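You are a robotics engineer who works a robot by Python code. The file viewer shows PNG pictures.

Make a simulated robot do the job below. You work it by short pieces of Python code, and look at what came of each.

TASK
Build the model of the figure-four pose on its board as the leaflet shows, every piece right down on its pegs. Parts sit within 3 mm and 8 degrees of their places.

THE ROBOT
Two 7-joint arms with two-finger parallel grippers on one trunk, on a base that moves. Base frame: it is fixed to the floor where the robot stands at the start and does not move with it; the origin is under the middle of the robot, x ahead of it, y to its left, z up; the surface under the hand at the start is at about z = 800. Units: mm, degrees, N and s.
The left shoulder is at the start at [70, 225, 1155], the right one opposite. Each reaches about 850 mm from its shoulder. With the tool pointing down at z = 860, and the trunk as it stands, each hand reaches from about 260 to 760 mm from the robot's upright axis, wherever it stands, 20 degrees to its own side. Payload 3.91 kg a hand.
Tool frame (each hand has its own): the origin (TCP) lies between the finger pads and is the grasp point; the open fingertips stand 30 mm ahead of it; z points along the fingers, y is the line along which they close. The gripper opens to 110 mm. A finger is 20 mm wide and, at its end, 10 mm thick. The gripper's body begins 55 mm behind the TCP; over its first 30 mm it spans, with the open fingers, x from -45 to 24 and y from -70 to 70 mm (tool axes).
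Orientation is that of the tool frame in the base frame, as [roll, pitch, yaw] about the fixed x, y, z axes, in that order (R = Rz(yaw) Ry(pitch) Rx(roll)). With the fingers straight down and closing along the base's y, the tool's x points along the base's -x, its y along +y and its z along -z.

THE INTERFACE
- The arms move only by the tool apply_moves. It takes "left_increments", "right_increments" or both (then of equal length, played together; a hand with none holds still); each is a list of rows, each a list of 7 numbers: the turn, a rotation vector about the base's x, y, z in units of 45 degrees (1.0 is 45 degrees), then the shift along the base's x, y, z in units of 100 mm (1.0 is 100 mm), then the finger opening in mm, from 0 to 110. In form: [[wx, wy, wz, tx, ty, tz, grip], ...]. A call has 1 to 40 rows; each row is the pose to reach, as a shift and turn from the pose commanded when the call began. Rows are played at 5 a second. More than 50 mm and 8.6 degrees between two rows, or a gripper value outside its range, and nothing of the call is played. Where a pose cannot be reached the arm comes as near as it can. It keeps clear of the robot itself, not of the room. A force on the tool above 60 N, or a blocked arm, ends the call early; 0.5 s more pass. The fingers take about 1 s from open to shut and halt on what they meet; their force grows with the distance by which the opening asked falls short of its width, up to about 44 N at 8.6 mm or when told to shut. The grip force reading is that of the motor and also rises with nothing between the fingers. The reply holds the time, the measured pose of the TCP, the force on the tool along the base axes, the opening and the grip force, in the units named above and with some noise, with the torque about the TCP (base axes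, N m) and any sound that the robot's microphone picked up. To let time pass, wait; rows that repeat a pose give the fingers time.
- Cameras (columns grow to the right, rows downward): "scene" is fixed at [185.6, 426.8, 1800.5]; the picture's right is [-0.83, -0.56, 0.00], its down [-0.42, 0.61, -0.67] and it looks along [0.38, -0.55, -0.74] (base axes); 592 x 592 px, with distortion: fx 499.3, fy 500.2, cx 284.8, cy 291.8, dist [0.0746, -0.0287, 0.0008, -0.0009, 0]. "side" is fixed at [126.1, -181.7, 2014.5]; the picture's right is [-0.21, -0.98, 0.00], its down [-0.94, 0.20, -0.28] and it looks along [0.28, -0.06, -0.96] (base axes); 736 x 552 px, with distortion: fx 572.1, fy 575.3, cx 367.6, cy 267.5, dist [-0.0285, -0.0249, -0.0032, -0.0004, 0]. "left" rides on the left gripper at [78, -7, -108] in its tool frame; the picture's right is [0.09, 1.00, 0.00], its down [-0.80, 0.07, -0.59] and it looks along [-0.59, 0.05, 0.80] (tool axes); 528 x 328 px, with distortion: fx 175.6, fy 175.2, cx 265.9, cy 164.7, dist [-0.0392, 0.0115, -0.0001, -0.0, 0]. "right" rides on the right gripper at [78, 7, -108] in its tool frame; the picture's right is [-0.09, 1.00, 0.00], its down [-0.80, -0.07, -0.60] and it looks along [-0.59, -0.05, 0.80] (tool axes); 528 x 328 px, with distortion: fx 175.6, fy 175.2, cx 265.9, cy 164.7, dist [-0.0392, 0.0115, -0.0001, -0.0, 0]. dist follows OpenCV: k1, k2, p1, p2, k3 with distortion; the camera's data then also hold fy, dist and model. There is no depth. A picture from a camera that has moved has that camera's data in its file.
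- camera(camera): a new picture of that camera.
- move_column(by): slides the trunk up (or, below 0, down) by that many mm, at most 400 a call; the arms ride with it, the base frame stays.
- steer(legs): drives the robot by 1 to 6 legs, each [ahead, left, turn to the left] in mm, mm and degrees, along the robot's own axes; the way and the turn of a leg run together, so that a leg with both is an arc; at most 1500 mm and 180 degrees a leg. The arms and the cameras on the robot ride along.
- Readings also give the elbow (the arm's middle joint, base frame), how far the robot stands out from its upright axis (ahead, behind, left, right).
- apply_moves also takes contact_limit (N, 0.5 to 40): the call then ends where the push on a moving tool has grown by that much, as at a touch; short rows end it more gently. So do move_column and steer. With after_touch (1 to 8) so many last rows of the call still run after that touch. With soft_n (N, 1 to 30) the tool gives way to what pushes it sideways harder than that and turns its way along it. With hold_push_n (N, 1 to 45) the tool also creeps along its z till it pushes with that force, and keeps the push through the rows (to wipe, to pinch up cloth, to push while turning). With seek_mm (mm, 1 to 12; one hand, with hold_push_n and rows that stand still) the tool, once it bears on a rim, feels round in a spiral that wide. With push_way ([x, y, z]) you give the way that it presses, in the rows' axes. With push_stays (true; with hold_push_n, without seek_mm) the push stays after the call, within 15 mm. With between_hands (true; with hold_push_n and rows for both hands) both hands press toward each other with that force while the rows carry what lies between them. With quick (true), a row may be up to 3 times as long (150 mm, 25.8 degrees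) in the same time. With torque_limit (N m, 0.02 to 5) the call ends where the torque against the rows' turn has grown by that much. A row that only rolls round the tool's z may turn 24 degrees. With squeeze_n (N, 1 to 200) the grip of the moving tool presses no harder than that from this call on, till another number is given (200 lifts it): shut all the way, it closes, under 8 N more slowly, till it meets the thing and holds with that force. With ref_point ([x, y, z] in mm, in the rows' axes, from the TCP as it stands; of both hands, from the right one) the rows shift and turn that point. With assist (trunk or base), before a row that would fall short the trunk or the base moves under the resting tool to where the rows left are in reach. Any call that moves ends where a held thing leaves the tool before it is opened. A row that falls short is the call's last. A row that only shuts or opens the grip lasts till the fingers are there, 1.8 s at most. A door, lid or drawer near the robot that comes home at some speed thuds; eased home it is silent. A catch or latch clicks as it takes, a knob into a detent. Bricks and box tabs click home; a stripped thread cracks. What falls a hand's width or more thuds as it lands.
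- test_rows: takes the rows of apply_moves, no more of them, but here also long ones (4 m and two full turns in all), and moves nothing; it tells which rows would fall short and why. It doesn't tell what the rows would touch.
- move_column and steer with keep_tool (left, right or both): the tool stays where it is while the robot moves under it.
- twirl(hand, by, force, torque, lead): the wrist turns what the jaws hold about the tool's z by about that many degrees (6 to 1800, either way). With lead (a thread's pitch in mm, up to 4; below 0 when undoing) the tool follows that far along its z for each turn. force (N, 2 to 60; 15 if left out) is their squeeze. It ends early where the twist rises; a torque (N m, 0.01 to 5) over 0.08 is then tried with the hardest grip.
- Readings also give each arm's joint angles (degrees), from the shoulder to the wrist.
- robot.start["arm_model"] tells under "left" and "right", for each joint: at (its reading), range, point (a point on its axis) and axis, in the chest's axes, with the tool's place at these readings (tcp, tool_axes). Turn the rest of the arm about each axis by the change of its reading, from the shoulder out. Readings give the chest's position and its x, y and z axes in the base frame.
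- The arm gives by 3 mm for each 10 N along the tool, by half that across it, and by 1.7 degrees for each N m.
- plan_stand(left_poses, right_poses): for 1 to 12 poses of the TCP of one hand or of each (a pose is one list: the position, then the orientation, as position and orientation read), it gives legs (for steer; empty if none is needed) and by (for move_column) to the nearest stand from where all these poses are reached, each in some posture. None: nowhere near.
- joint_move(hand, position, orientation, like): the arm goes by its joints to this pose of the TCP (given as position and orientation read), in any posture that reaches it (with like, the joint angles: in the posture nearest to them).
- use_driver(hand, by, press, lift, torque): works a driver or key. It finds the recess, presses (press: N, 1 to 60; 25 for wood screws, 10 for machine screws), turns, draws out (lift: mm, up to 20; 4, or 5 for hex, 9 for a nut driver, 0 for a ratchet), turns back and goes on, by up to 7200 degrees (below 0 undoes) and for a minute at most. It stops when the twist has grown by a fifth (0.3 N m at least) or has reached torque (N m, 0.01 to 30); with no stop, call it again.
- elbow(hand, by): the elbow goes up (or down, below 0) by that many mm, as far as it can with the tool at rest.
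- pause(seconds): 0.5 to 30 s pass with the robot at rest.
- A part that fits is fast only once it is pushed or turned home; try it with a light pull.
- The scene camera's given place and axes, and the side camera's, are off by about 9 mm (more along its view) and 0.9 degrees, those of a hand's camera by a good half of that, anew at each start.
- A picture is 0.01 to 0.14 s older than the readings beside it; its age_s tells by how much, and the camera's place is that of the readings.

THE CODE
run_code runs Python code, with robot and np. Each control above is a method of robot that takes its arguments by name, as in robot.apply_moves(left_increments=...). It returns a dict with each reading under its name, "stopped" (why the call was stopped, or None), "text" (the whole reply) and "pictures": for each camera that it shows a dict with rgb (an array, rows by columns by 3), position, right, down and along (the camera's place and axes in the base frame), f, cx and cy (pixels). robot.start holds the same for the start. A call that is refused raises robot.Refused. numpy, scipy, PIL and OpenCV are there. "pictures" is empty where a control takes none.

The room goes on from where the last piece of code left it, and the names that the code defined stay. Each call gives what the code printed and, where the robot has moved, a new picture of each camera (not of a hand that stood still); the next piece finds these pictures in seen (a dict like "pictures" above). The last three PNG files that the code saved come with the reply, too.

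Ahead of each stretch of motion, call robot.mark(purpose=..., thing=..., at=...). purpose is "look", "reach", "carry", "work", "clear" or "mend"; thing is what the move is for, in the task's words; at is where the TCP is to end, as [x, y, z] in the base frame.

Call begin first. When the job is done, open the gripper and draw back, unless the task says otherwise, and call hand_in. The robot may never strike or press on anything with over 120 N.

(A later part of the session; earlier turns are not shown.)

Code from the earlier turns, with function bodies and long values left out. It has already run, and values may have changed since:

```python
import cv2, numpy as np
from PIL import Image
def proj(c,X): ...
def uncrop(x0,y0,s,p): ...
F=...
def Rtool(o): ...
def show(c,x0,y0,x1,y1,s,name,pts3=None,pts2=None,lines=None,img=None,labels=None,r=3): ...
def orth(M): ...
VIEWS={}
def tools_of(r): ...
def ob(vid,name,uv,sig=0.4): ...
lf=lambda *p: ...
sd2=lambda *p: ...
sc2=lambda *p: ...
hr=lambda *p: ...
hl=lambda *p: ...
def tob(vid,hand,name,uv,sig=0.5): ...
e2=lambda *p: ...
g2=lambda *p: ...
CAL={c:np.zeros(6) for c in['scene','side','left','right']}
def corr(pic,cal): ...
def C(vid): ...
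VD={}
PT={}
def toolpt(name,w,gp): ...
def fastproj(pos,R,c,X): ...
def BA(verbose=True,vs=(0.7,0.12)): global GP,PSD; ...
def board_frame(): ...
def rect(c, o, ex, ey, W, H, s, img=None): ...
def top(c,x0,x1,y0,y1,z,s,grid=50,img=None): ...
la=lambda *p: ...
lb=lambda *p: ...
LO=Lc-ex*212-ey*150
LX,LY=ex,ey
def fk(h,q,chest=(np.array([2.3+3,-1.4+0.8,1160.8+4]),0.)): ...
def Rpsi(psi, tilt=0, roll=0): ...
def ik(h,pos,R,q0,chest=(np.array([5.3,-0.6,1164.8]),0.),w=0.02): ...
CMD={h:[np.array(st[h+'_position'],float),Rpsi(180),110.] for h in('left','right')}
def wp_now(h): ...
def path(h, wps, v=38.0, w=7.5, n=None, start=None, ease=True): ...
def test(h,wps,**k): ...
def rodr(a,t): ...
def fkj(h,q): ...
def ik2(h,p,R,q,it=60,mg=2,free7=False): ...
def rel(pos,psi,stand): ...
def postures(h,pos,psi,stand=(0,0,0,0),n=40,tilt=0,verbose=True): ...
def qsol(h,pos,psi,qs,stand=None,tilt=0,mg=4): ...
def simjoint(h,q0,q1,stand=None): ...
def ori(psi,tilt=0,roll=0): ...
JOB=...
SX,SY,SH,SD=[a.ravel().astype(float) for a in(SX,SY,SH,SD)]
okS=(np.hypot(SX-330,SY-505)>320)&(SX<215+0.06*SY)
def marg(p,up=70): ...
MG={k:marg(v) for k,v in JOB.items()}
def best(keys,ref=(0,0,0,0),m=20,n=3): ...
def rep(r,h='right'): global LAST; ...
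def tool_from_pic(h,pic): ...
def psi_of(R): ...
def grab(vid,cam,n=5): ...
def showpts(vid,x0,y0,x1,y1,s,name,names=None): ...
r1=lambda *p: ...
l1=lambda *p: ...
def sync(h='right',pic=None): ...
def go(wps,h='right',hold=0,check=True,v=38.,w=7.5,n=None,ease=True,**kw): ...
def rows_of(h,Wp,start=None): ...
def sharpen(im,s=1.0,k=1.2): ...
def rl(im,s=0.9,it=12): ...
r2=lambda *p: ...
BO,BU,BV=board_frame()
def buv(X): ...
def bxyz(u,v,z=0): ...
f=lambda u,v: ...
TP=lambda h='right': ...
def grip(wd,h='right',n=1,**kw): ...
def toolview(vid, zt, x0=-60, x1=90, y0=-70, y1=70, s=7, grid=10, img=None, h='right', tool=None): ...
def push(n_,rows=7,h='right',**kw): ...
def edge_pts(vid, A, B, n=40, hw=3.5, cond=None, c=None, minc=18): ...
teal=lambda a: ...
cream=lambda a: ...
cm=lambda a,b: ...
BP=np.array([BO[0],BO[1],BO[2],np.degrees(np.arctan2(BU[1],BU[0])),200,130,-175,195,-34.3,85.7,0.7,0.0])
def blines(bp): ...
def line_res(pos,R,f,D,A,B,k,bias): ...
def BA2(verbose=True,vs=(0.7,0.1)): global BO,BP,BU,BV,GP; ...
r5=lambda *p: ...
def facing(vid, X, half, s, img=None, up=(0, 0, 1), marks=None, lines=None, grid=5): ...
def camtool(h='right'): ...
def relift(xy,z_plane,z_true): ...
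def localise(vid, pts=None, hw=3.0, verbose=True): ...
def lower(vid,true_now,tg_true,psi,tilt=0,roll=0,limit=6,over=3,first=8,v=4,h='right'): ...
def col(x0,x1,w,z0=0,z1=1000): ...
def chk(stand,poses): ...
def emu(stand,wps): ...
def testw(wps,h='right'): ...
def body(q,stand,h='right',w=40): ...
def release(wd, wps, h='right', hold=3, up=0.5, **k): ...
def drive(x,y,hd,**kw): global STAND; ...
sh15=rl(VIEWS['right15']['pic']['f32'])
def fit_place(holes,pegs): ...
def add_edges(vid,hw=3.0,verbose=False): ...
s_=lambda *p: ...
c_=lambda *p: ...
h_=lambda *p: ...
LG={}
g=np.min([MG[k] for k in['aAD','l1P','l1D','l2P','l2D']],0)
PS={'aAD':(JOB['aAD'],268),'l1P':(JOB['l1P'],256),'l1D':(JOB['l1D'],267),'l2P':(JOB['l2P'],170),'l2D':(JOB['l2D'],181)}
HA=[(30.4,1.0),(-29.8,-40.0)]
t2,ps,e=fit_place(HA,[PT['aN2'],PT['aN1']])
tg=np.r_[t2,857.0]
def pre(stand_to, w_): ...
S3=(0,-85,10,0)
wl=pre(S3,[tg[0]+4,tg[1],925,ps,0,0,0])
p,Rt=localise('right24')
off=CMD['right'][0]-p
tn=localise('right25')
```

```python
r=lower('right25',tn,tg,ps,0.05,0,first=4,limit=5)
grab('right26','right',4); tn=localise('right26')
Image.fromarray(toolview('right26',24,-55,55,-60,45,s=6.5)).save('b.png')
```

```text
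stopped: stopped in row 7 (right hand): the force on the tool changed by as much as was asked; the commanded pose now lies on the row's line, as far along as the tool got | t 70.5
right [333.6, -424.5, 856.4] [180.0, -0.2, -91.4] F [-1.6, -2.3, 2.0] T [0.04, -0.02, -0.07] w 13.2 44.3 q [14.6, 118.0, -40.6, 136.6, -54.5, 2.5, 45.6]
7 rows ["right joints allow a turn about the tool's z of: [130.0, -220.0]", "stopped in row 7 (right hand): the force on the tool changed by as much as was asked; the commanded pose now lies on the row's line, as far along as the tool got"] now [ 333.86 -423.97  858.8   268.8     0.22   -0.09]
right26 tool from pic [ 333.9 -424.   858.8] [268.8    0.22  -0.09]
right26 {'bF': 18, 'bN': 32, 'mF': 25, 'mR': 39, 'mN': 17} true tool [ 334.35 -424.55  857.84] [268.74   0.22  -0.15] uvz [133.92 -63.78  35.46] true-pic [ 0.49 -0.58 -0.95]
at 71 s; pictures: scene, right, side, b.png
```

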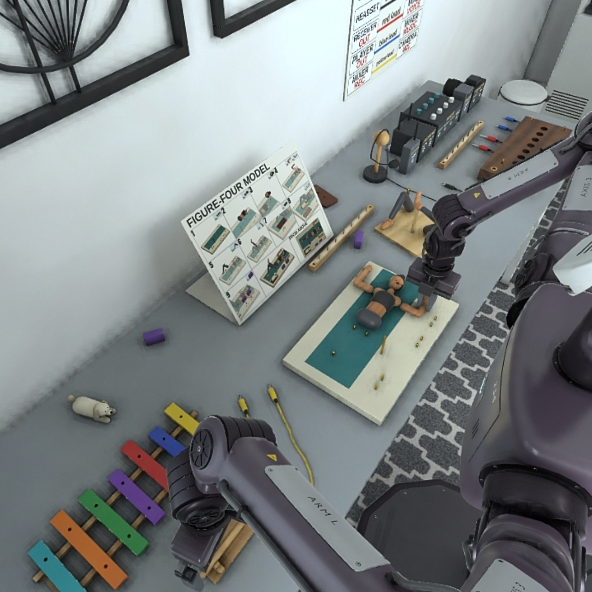

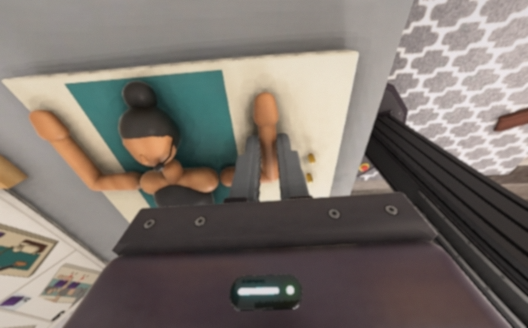

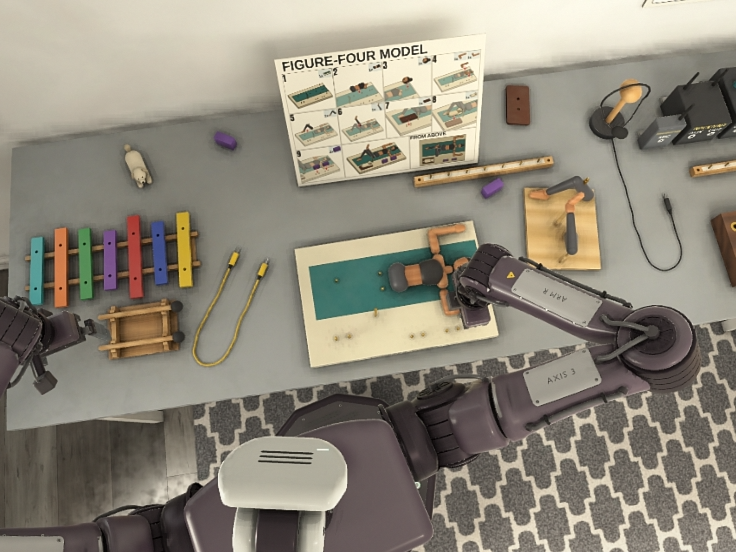

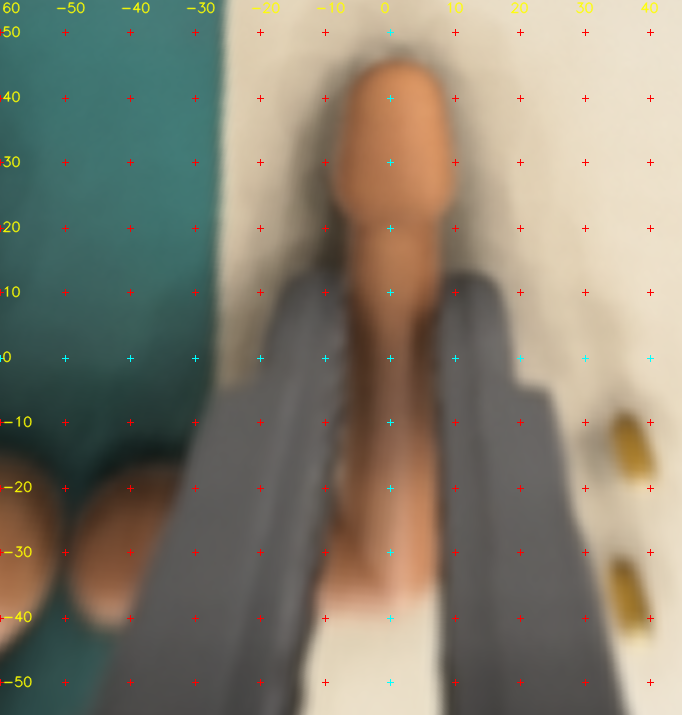

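```python
p=CMD['right'][0]
robot.mark(purpose='clear',thing='arm (near one)',at=[float(p[0]),float(p[1]),898])
r=release(30,[[p[0]+1,p[1],898,268.6,0,0,32]],v=30)
grab('right27','right',4); localise('right27')
showpts('right27',80,0,480,230,3.6,'a.png',list(F))
robot.mark(purpose='reach',thing='leg (standing one)',at=[539,-725,900])
r=go([[400,-490,955,265,0,0,38],[500,-640,985,259,0,0,38],[539,-725,975,256.5,0,0,38]])
grab('right28','right',8); sh28=rl(VIEWS['right28']['pic']['f32'])
show(C('right28'),150,20,440,230,5,'b.png',img=sh28.astype(np.uint8),pts3=list(LG.values()),labels=list(LG))
```

```text
stopped: None | t 73.3
right [333.8, -424.7, 896.3] [-179.9, 0.1, -91.3] F [0.1, -0.3, -0.1] T [-0.01, 0.0, -0.03] w 32.1 0.0 q [20.1, 124.0, -38.5, 139.2, -56.5, 10.2, 46.8]
7 rows now [ 333.84 -423.    898.54  268.79   -0.15    0.26]
right27 tool from pic [ 333.8 -423.   898.5] [268.79  -0.15   0.26]
right27 {'bF': 24, 'bN': 31, 'mF': 38, 'mR': 37, 'mN': 29} true tool [ 335.04 -424.05  897.92] [268.69  -0.1    0.19] uvz [133.39 -63.12  75.53] true-pic [ 1.19 -1.05 -0.62]
stopped: None | t 77.0
right [538.5, -725.6, 971.8] [179.9, 0.1, -103.6] F [0.7, -0.4, 0.2] T [-0.04, 0.02, -0.03] w 38.4 0.0 q [-48.9, 127.9, -11.5, 43.6, -51.2, 62.7, 16.2]
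13 rows ["right joints allow a turn about the tool's z of: [180.0, -290.0]"] now [ 539.79 -725.24  972.34  256.66   -0.12   -0.15]
right28 tool from pic [ 539.8 -725.2  972.3] [256.66  -0.12  -0.15]
at 77 s; pictures: scene, right, side, a.png, b.png
```

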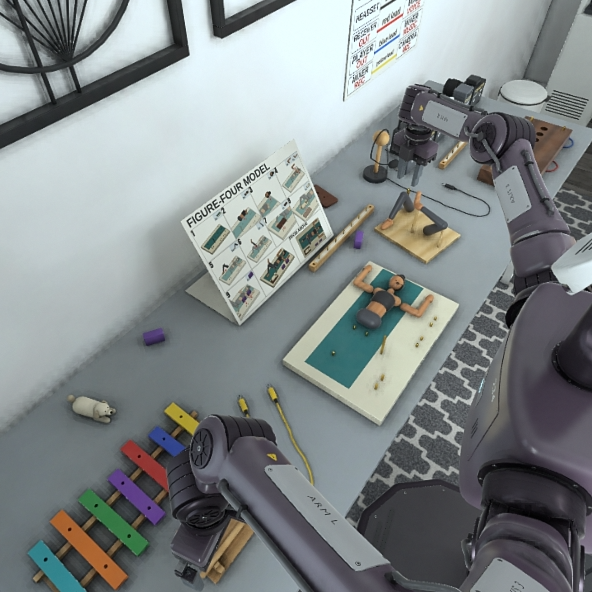

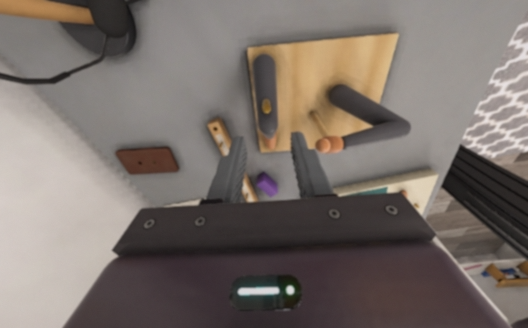

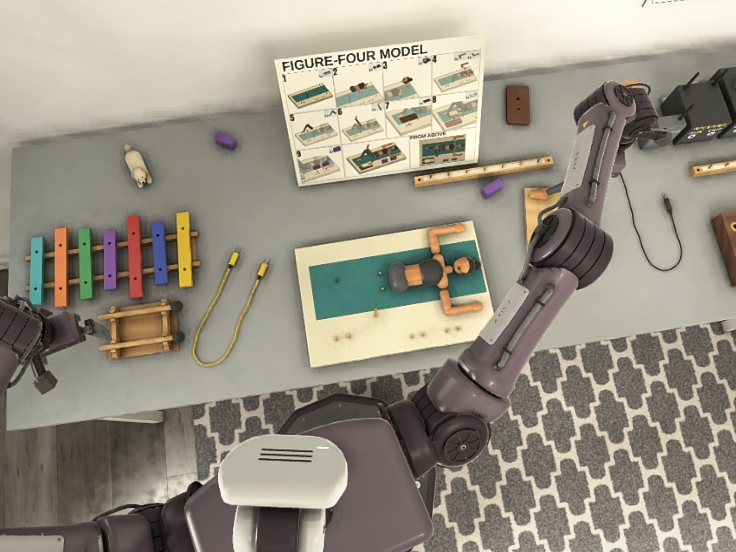

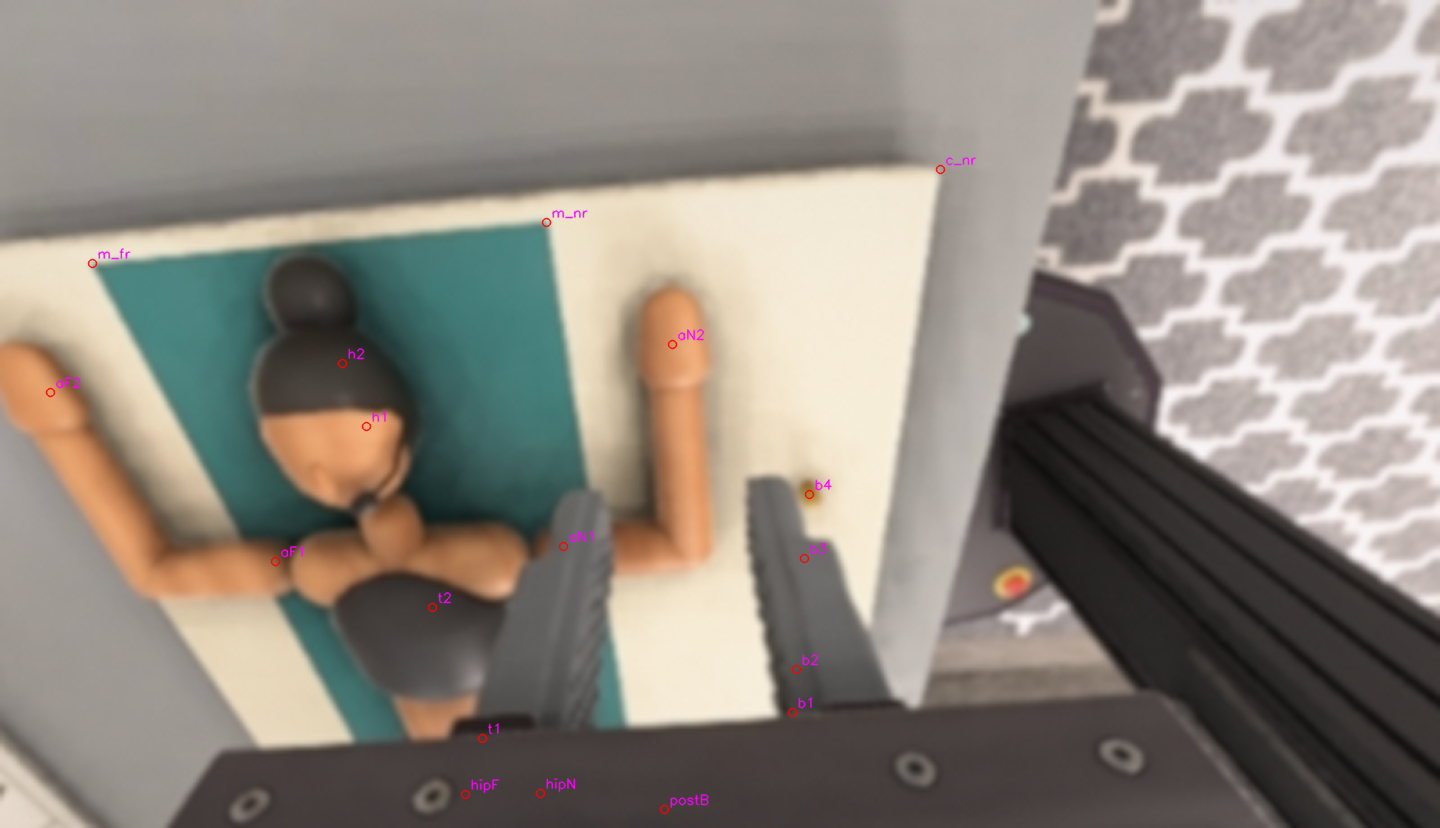

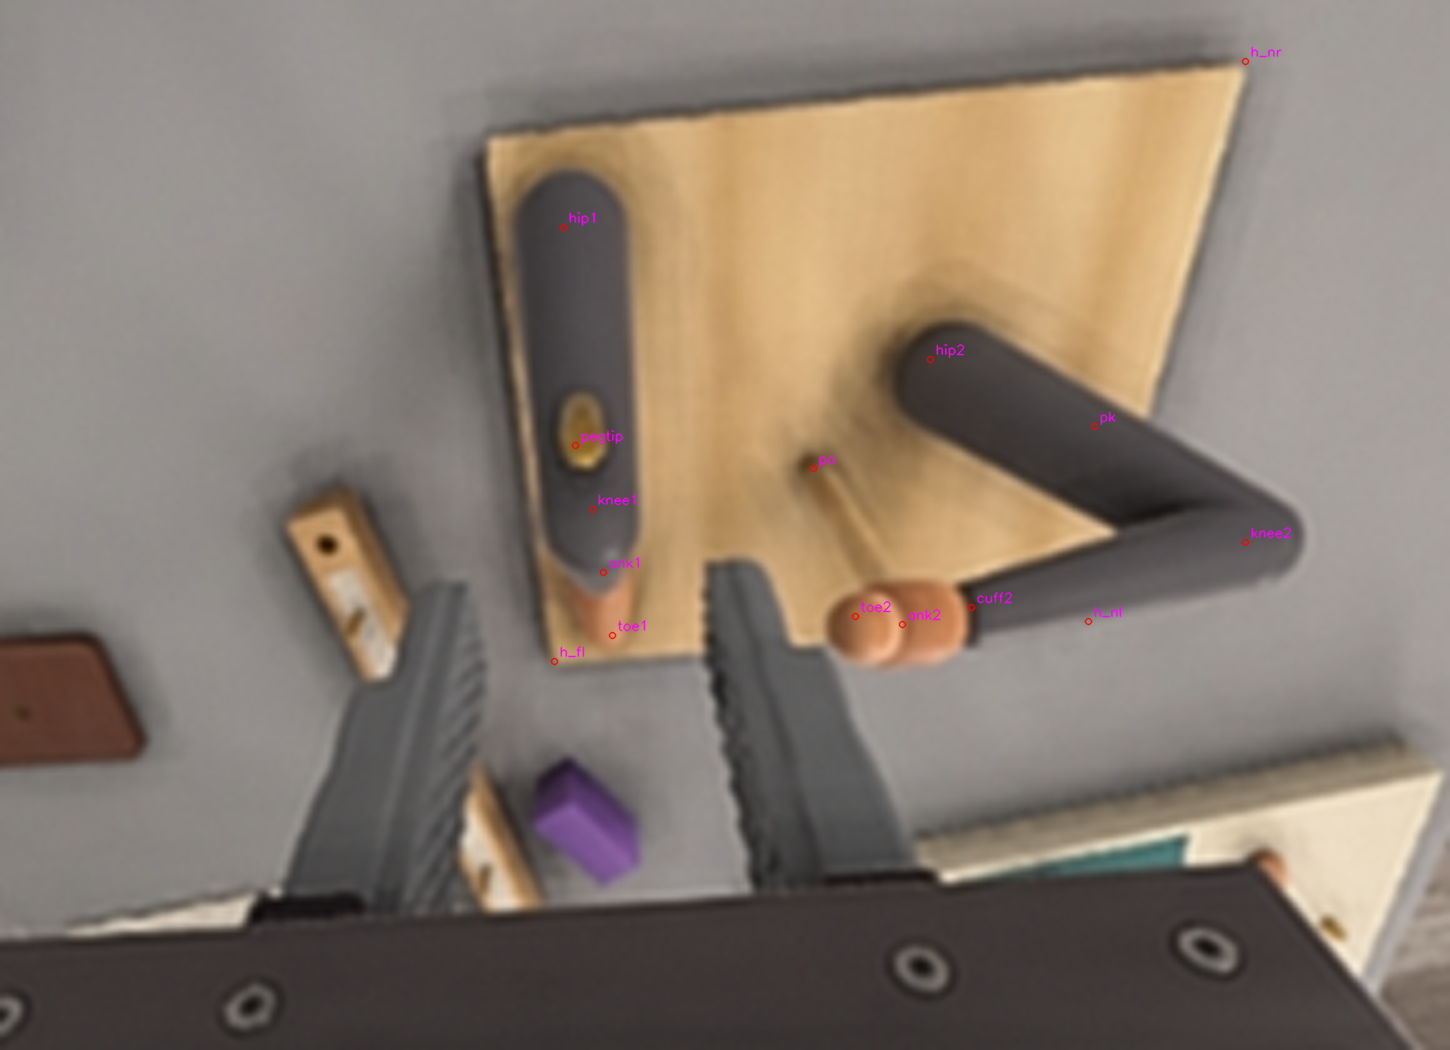

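```python
u28=lambda *p:uncrop(150,20,5,p); us=lambda *p:uncrop(515,165,7.5,p); uc=lambda *p:uncrop(368,180,9,(p[0]-750,p[1])); u1=lambda *p:uncrop(0,0,7,p)
for v in['side2','scene2']: pass
LO_={'h_fl':[('side0',us(72,171)),('scene0',uc(808,432)),('right1',u1(872,1066)),('right28',u28(556,667))],
'h_nl':[('scene0',uc(1279,735)),('right1',u1(840,422)),('right9',(149.5,92.5)),('right11',(114.5,116))],
'h_nr':[('side0',us(647,779)),('scene0',uc(1585,492)),('right28',u28(1246,68))],
'h_fr':[('side0',us(592,180)),('right28',u28(488,140))],
'pa':[('side0',us(308,440)),('scene0',uc(1148,462)),('right1',u1(572,727)),('right28',u28(815,468))],
'pegtip':[('side0',us(551,97)),('scene0',uc(1118,75)),('right1',u1(22,1068)),('right28',u28(587,458))],
'hip1':[('side0',us(540,222)),('scene0',uc(1120,245)),('right28',u28(571.5,232))],
'hip2':[('side0',us(422,535)),('scene0',uc(1291,454)),('right1',u1(392,562)),('right28',u28(951,376))],
'knee2':[('side0',us(428,633)),('scene0',uc(1432,403)),('right28',u28(1250,538))],
'toe2':[('side0',us(497,224)),('scene0',uc(1210,122)),('right28',u28(862,630))],
'c_nr':[('right28',u28(1443,773))],'aN2x':[]}
for n,L in LO_.items():
    for v,uv in L:
        if n=='h_nl' and v in('right9','right11'): continue
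        ob(v,n,uv,0.4 if n.startswith(('h_','c_','peg')) else 0.7)
ob('right28','b4',u28(1332,928),0.4)
BA2(verbose=False); print(np.round(VD['right28'],2),np.round(BP,2))
for n in LO_:
    if n in PT: print(n,np.round(PT[n],1),[np.round(proj(C(v),PT[n])[0]-uv,1).tolist() for v,uv in LO_[n]])
hu=(PT['h_fr']-PT['h_fl']+PT['h_nr']-PT['h_nl']); hv=(PT['h_fl']-PT['h_nl']+PT['h_fr']-PT['h_nr'])
print(np.degrees(np.arctan2(hu[1],hu[0])),np.degrees(np.arctan2(hv[1],hv[0]))-90,np.linalg.norm(hu)/2,np.linalg.norm(hv)/2)
HU=np.array([np.cos(np.radians(-103.5)),np.sin(np.radians(-103.5)),0]); HVv=np.array([-HU[1],HU[0],0]); HO=PT['hip1'].copy(); HO[2]=810
def side_view(vid,o,e1,W0,W1,Z0,Z1,s,img=None):
    im=np.ascontiguousarray(rect(C(vid),o+e1*W0+np.array([0,0,Z1]),e1,[0,0,-1],W1-W0,Z1-Z0,s,img))
    for a in range(int(np.ceil(W0/10))*10,W1+1,10):
        cv2.putText(im,str(a),(int((a-W0)*s)-12,12),0,0.4,(255,255,0),1,cv2.LINE_AA)
        for z in range(int(np.ceil(Z0/10))*10,Z1+1,10): cv2.drawMarker(im,(int((a-W0)*s),int((Z1-z)*s)),(255,0,0),cv2.MARKER_CROSS,5,1)
    for z in range(int(np.ceil(Z0/10))*10,Z1+1,10): cv2.putText(im,str(z),(0,int((Z1-z)*s)+4),0,0.4,(255,255,0),1,cv2.LINE_AA)
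    return im
ims=[side_view(v,HO,HU,-140,30,-10,110,4.2,i) for v,i in(('right1',rl(VIEWS['right1']['pic']['f32'])),('side0',None),('scene2',None))]
# the leaflet's step 5, mapped to the leg's plane
S5=rect(C('right15'),LO+LX*0+LY*115,LX,LY,110,90,11,sh15)
Image.fromarray(np.vstack([np.hstack(ims[:2]),np.hstack([ims[2],ims[2]*0])])).save('a.png')
Image.fromarray(cv2.resize(S5[270:640,280:660],None,fx=2.7,fy=2.7,interpolation=cv2.INTER_CUBIC)).save('b.png')
```

```text
[-0.28 -0.05 -0.16  0.01 -0.01 -0.06] [ 404.42 -293.8   822.46  -92.75  199.86  129.82 -174.65  194.67  -34.89   84.96    1.17   -0.2 ]
h_fl [ 579.1 -639.4  812.4] [[-0.0, 0.0], [-0.1, -0.2], [0.1, 0.3], [0.2, -0.3]]
h_nl [ 395.4 -595.8  809.8] [[0.1, 0.1], [-0.0, 0.1], [0.0, -0.7], [-0.8, 0.7]]
h_nr [ 358.9 -750.4  810.6] [[-0.2, -0.1], [-0.2, -0.0], [0.1, -0.1]]
h_fr [ 542.5 -794.9  812.1] [[0.0, 0.0], [-0.0, 0.0]]
pa [ 479.2 -683.7  814.6] [[0.4, 0.2], [0.2, -0.0], [0.2, 0.3], [0.1, 0.0]]
pegtip [ 534.8 -741.9  908.3] [[-0.1, 0.4], [0.3, -0.2], [0.1, 0.3], [-0.1, -0.1]]
hip1 [ 529.  -769.6  822.5] [[-0.0, 0.1], [0.4, 0.1], [-0.2, 0.1]]
hip2 [ 440.4 -701.8  822. ] [[-0.8, 0.9], [-0.1, 0.4], [-0.9, -0.2], [-0.9, 0.2]]
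knee2 [ 395.7 -668.2  889.9] [[0.5, 0.1], [0.1, 0.2], [-0.2, 0.2]]
toe2 [ 493.2 -702.6  933.5] [[-0.2, 0.1], [-0.3, -0.4], [0.1, -0.1]]
c_nr [ 264.8 -486.8  822.2] [[0.1, -0.0]]
-103.2712162521334 -103.48651787897553 159.2978909410158 188.89082201774394
at 77 s; pictures: a.png, b.png
```

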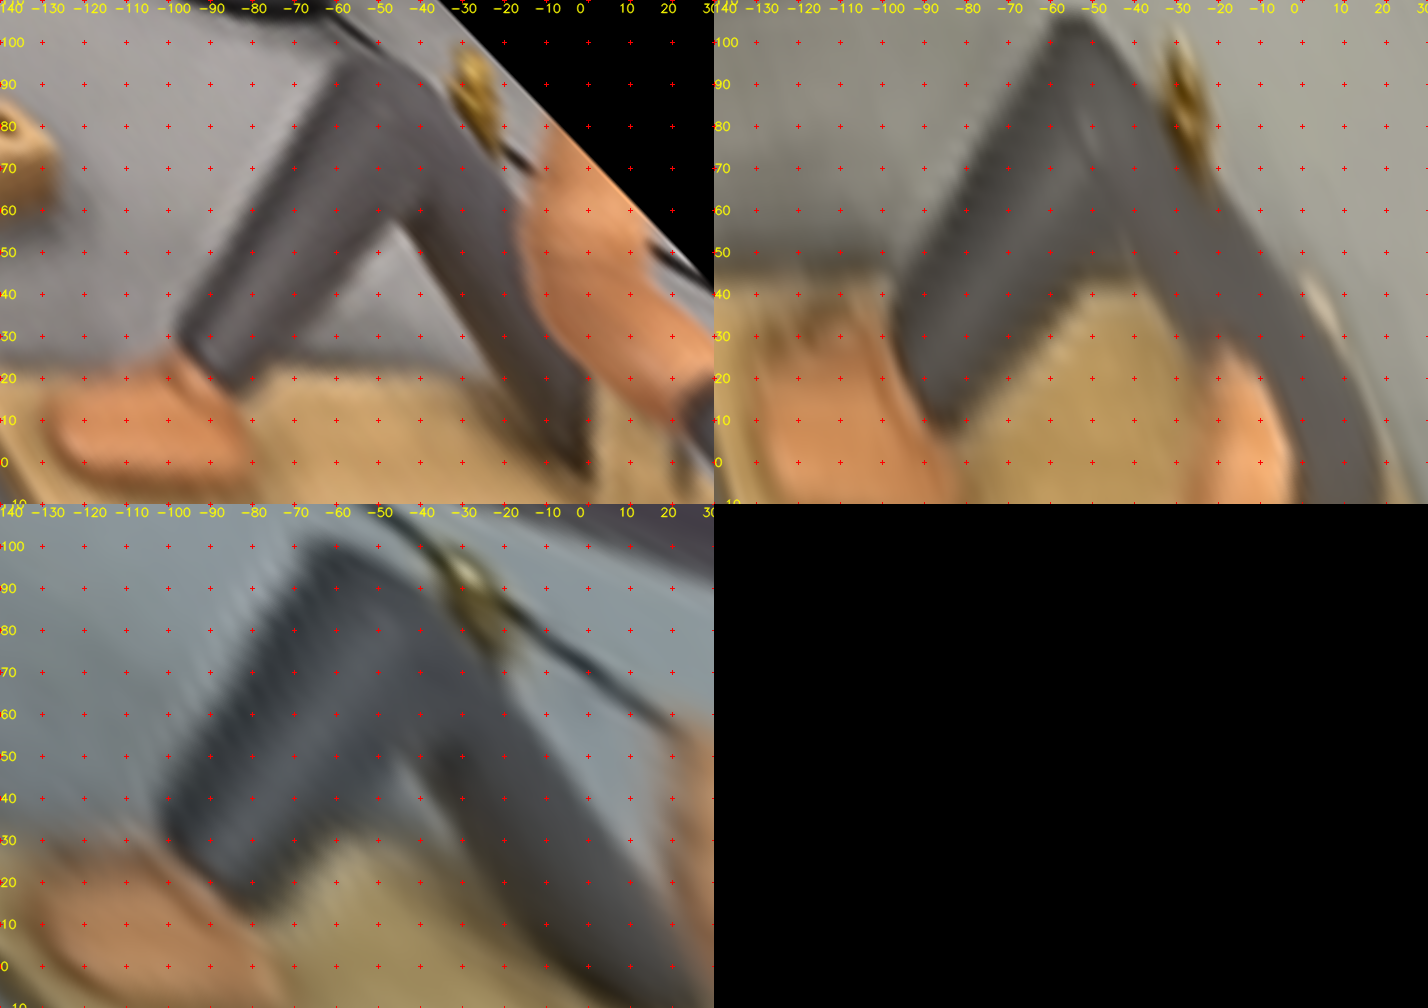

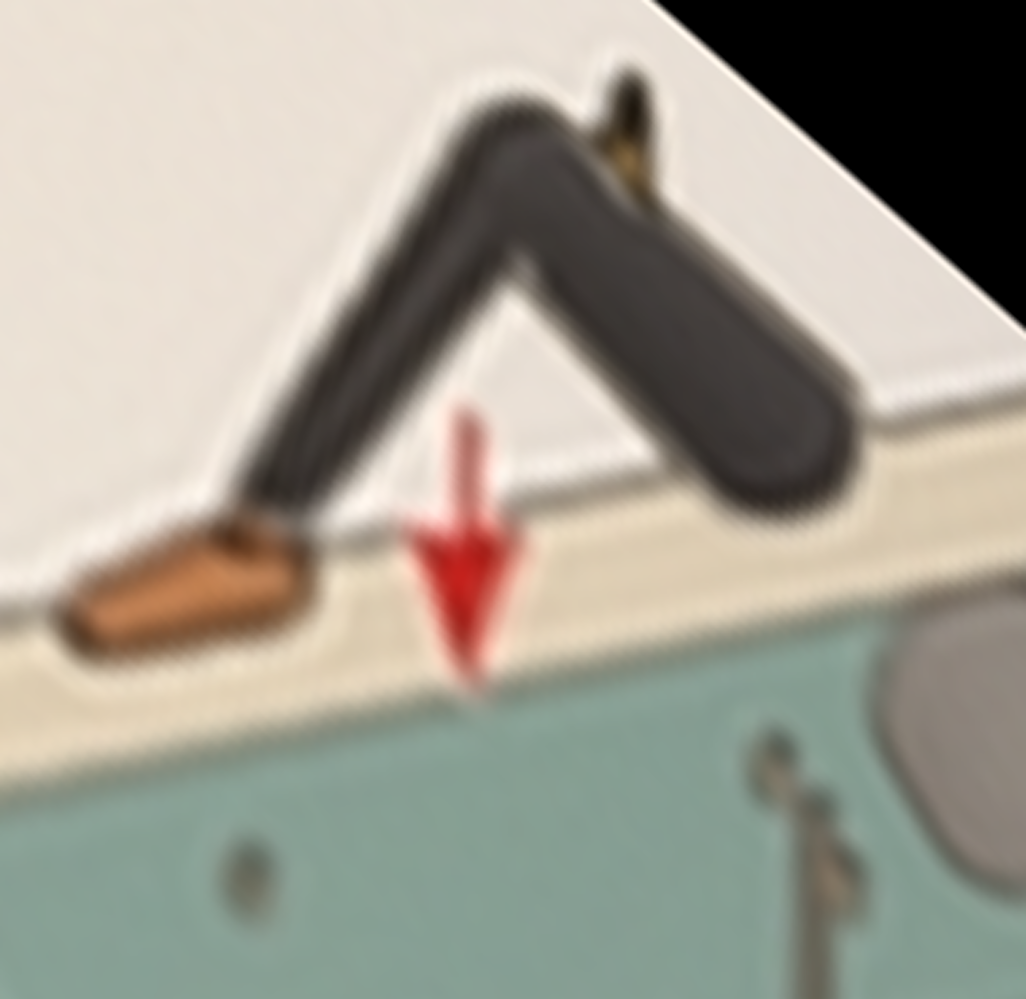

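```python
c=C('right28'); c0=corr(VIEWS['right28']['pic'],CAL['right']); off=c0['position']-c['position']; print(off)
r=go([[539.0+off[0],-724.7+off[1],945,257.2,0,0,35],[539.0+off[0],-724.7+off[1],900.5,257.2,0,0,35]],v=20)
grab('right29','right',5)
Image.fromarray(np.hstack([toolview('right29',9,-50,80,-45,60,s=6.5),toolview('right29',78,-50,80,-45,60,s=6.5)])).save('a.png')
```

```text
[-0.21911914  0.21995412 -0.10040717]
stopped: None | t 78.6
right [539.5, -724.8, 899.4] [179.9, -0.1, -103.1] F [0.6, 0.3, 0.8] T [-0.01, 0.02, 0.0] w 35.3 0.0 q [-56.2, 123.4, -4.2, 45.6, -44.9, 55.2, 20.9]
6 rows ["right joints allow a turn about the tool's z of: [160.0, -270.0]"] now [ 538.47 -724.11  901.43  256.99    0.04   -0.1 ]
right29 tool from pic [ 538.5 -724.1  901.4] [256.99   0.04  -0.1 ]
at 79 s; pictures: scene, right, side, a.png
```

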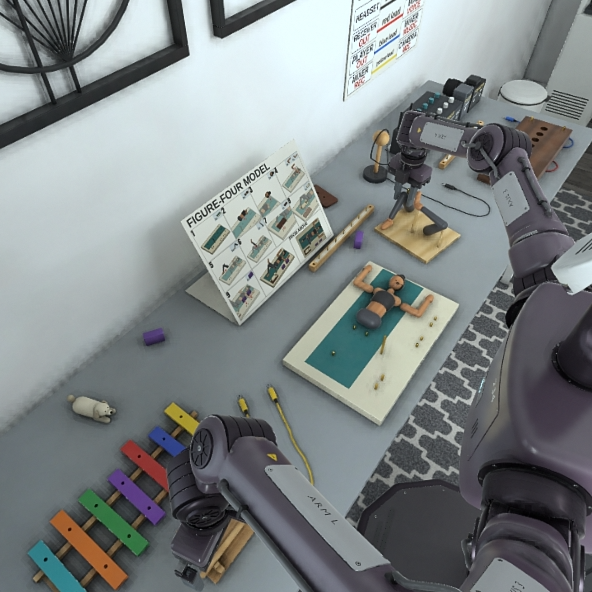

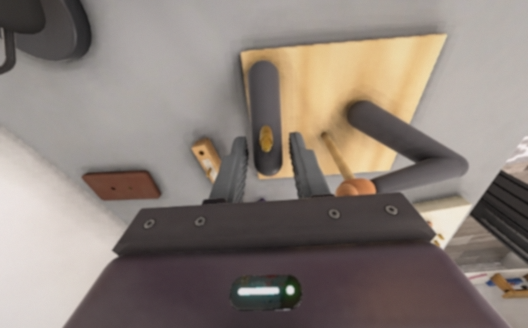

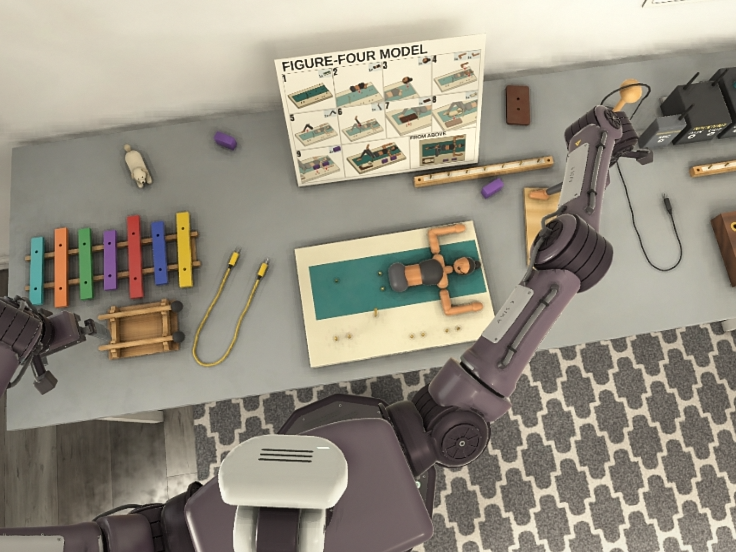

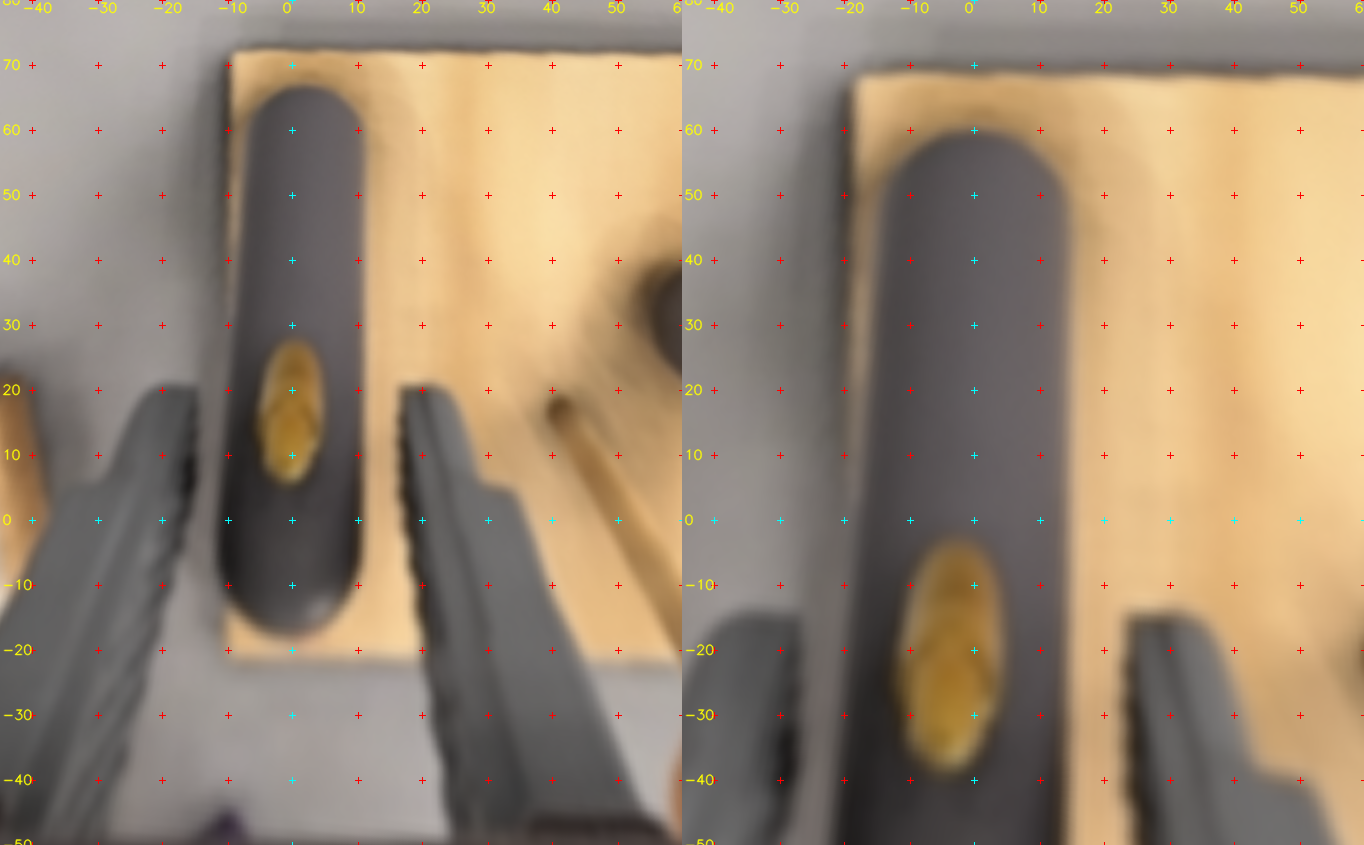

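```python
r=grip(0,squeeze_n=40)
grab('right30','right',5)
Image.fromarray(np.hstack([toolview('right30',9,-50,80,-45,60,s=6.5),toolview('right30',78,-50,80,-45,60,s=6.5)])).save('a.png')
```

```text
stopped: None | t 79.3
right [538.6, -724.9, 898.9] [179.8, -0.1, -103.1] F [0.5, -0.1, 0.3] T [0.02, 0.05, -0.01] w 22.6 43.4 q [-56.5, 123.5, -4.3, 45.2, -44.8, 55.5, 20.9]
now [ 538.06 -725.04  901.2   256.92   -0.01   -0.12]
right30 tool from pic [ 538.1 -725.   901.2] [256.92  -0.01  -0.12]
at 79 s; pictures: scene, right, side, a.png
```

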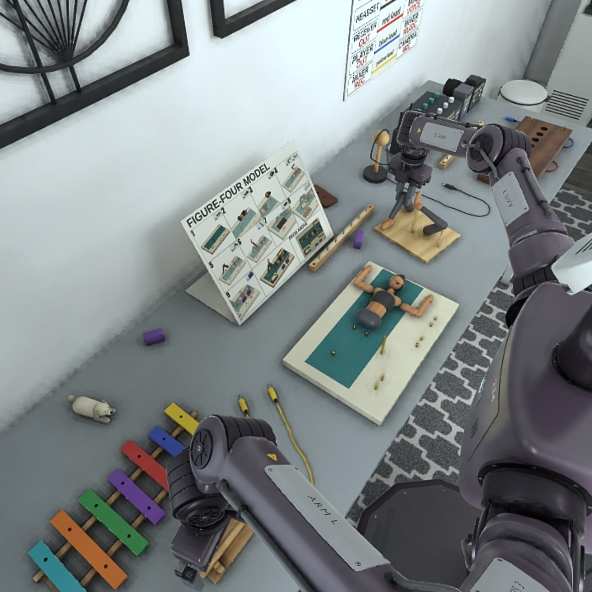

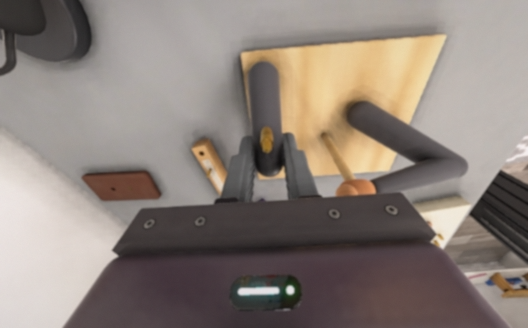

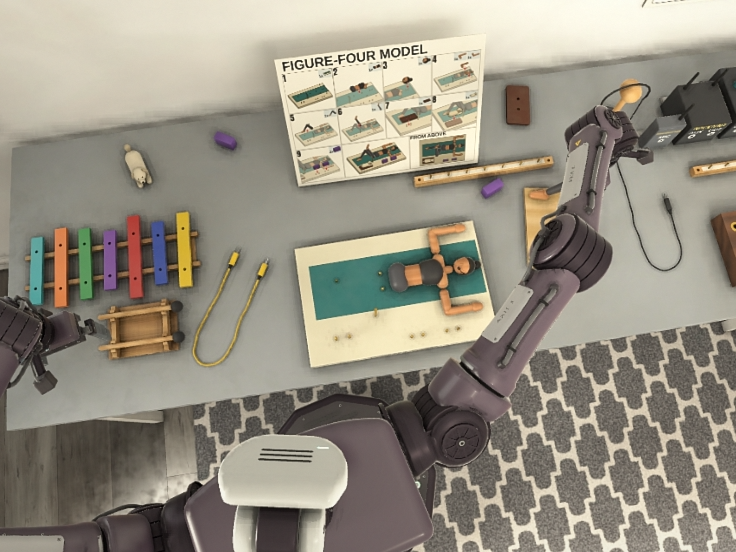

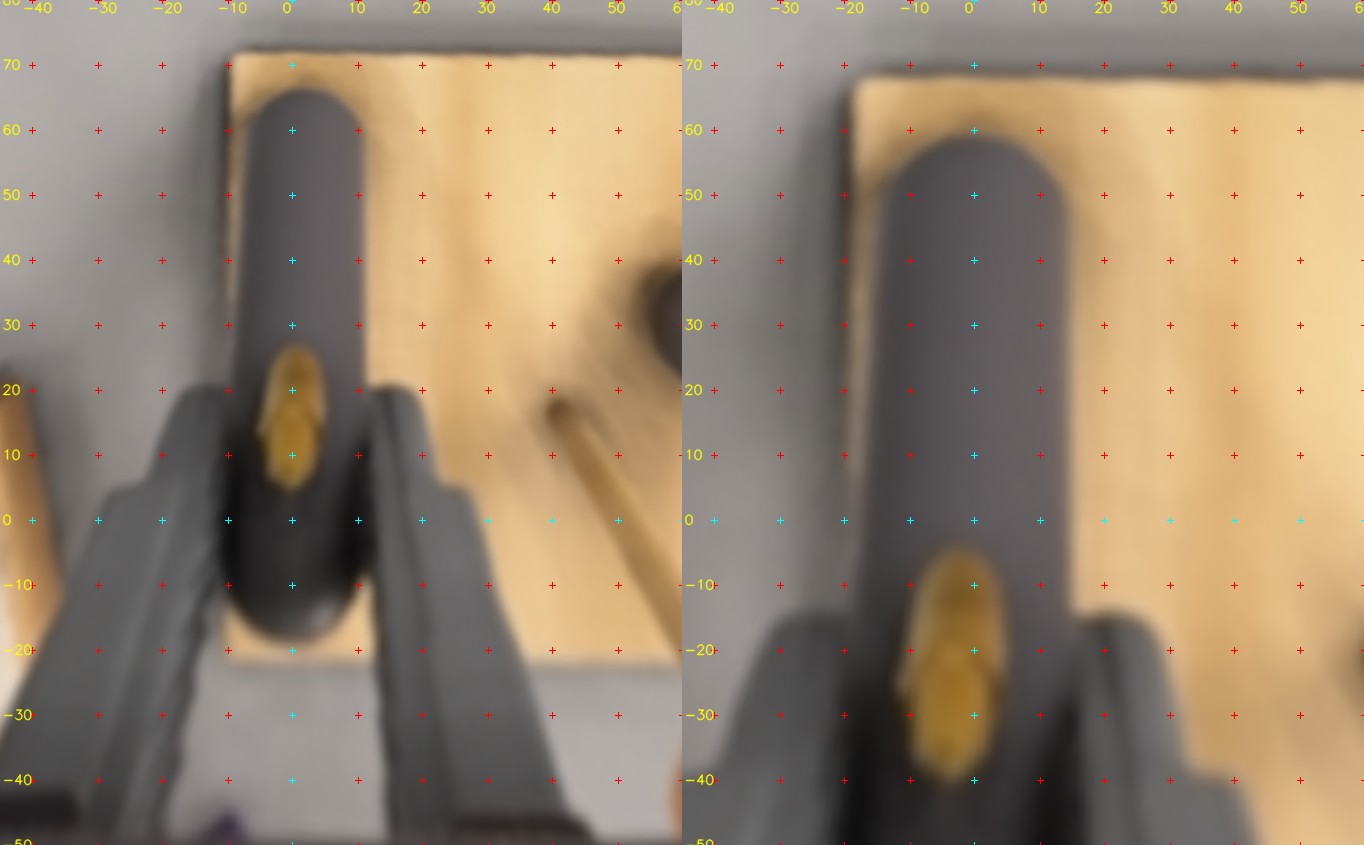

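```python
t2,ps,e=fit_place([(43.9,0.3),(-50.3,-0.7)],[PT['hipF'],PT['foot']]); tg=np.r_[t2,913.2]; print(tg,ps,e,buv(tg))
robot.mark(purpose='carry',thing='leg (standing one)',at=[float(a) for a in tg])
p=CMD['right'][0]; hv_=tg-BU*2.5
r=go([[p[0],p[1],928,256.9,0,-0.1,0],[541,-705,970,257,0,0,0],[537,-570,982,259,0,0,0],[470,-290,980,266,0,0,0],[hv_[0],hv_[1],962,ps,0,0,0],[hv_[0],hv_[1],936,ps,0,0,0]],v=30)
grab('right31','right',5); tn=localise('right31'); grab('side31','side',8); grab('scene31','scene',8)
showpts('right31',80,0,480,230,3.6,'a.png',list(F))
Image.fromarray(np.hstack([toolview('right31',9,-50,80,-45,60,s=6.5),toolview('right31',78,-50,80,-45,60,s=6.5)])).save('b.png')
def hview(vid,z,u0=-150,u1=40,v0=-60,v1=35,s=7,img=None):
    im=np.ascontiguousarray(rect(C(vid),HO+HU*u0+HVv*v1+[0,0,z-810],HU,-HVv,u1-u0,v1-v0,s,img))
    for a in range(int(np.ceil(u0/10))*10,u1+1,10):
        cv2.putText(im,str(a),(int((a-u0)*s)-12,12),0,0.4,(255,0,0),1,cv2.LINE_AA)
        for b in range(int(np.ceil(v0/10))*10,v1+1,10): cv2.drawMarker(im,(int((a-u0)*s),int((v1-b)*s)),(255,0,0),cv2.MARKER_CROSS,5,1)
    for b in range(int(np.ceil(v0/10))*10,v1+1,10): cv2.putText(im,str(b),(0,int((v1-b)*s)+4),0,0.4,(255,0,0),1,cv2.LINE_AA)
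    return im
Image.fromarray(np.vstack([hview('side31',811,v0=-35),hview('scene31',811,v0=-35)])).save('c.png')
```

```text
[ 449.75034665 -227.19834736  913.2       ] 267.854089665652 [[ 0.  0.]
 [-0. -0.]] [-68.69890785  42.0768337   90.7404367 ]
stopped: None | t 84.2
right [449.4, -223.3, 935.1] [-179.6, 0.0, -92.2] F [0.2, -0.7, -0.4] T [-0.04, 0.01, 0.03] w 22.4 44.3 q [-43.2, 136.1, 42.0, 122.6, -62.8, 20.0, 82.3]
22 rows ["right joints allow a turn about the tool's z of: [90.0, -260.0]"] now [ 448.28 -223.74  936.28  267.82    0.05    0.33]
right31 tool from pic [ 448.3 -223.7  936.3] [267.82   0.05   0.33]
right31 {'bF': 53, 'bN': 49, 'bL': 25, 'mF': 36, 'mN': 48, 'mL': 10} true tool [ 449.14 -223.52  937.02] [267.75   0.02   0.3 ] uvz [-72.34  41.29 114.56] true-pic [0.86 0.22 0.75]
at 84 s; pictures: scene, right, side, a.png, b.png, c.png
```

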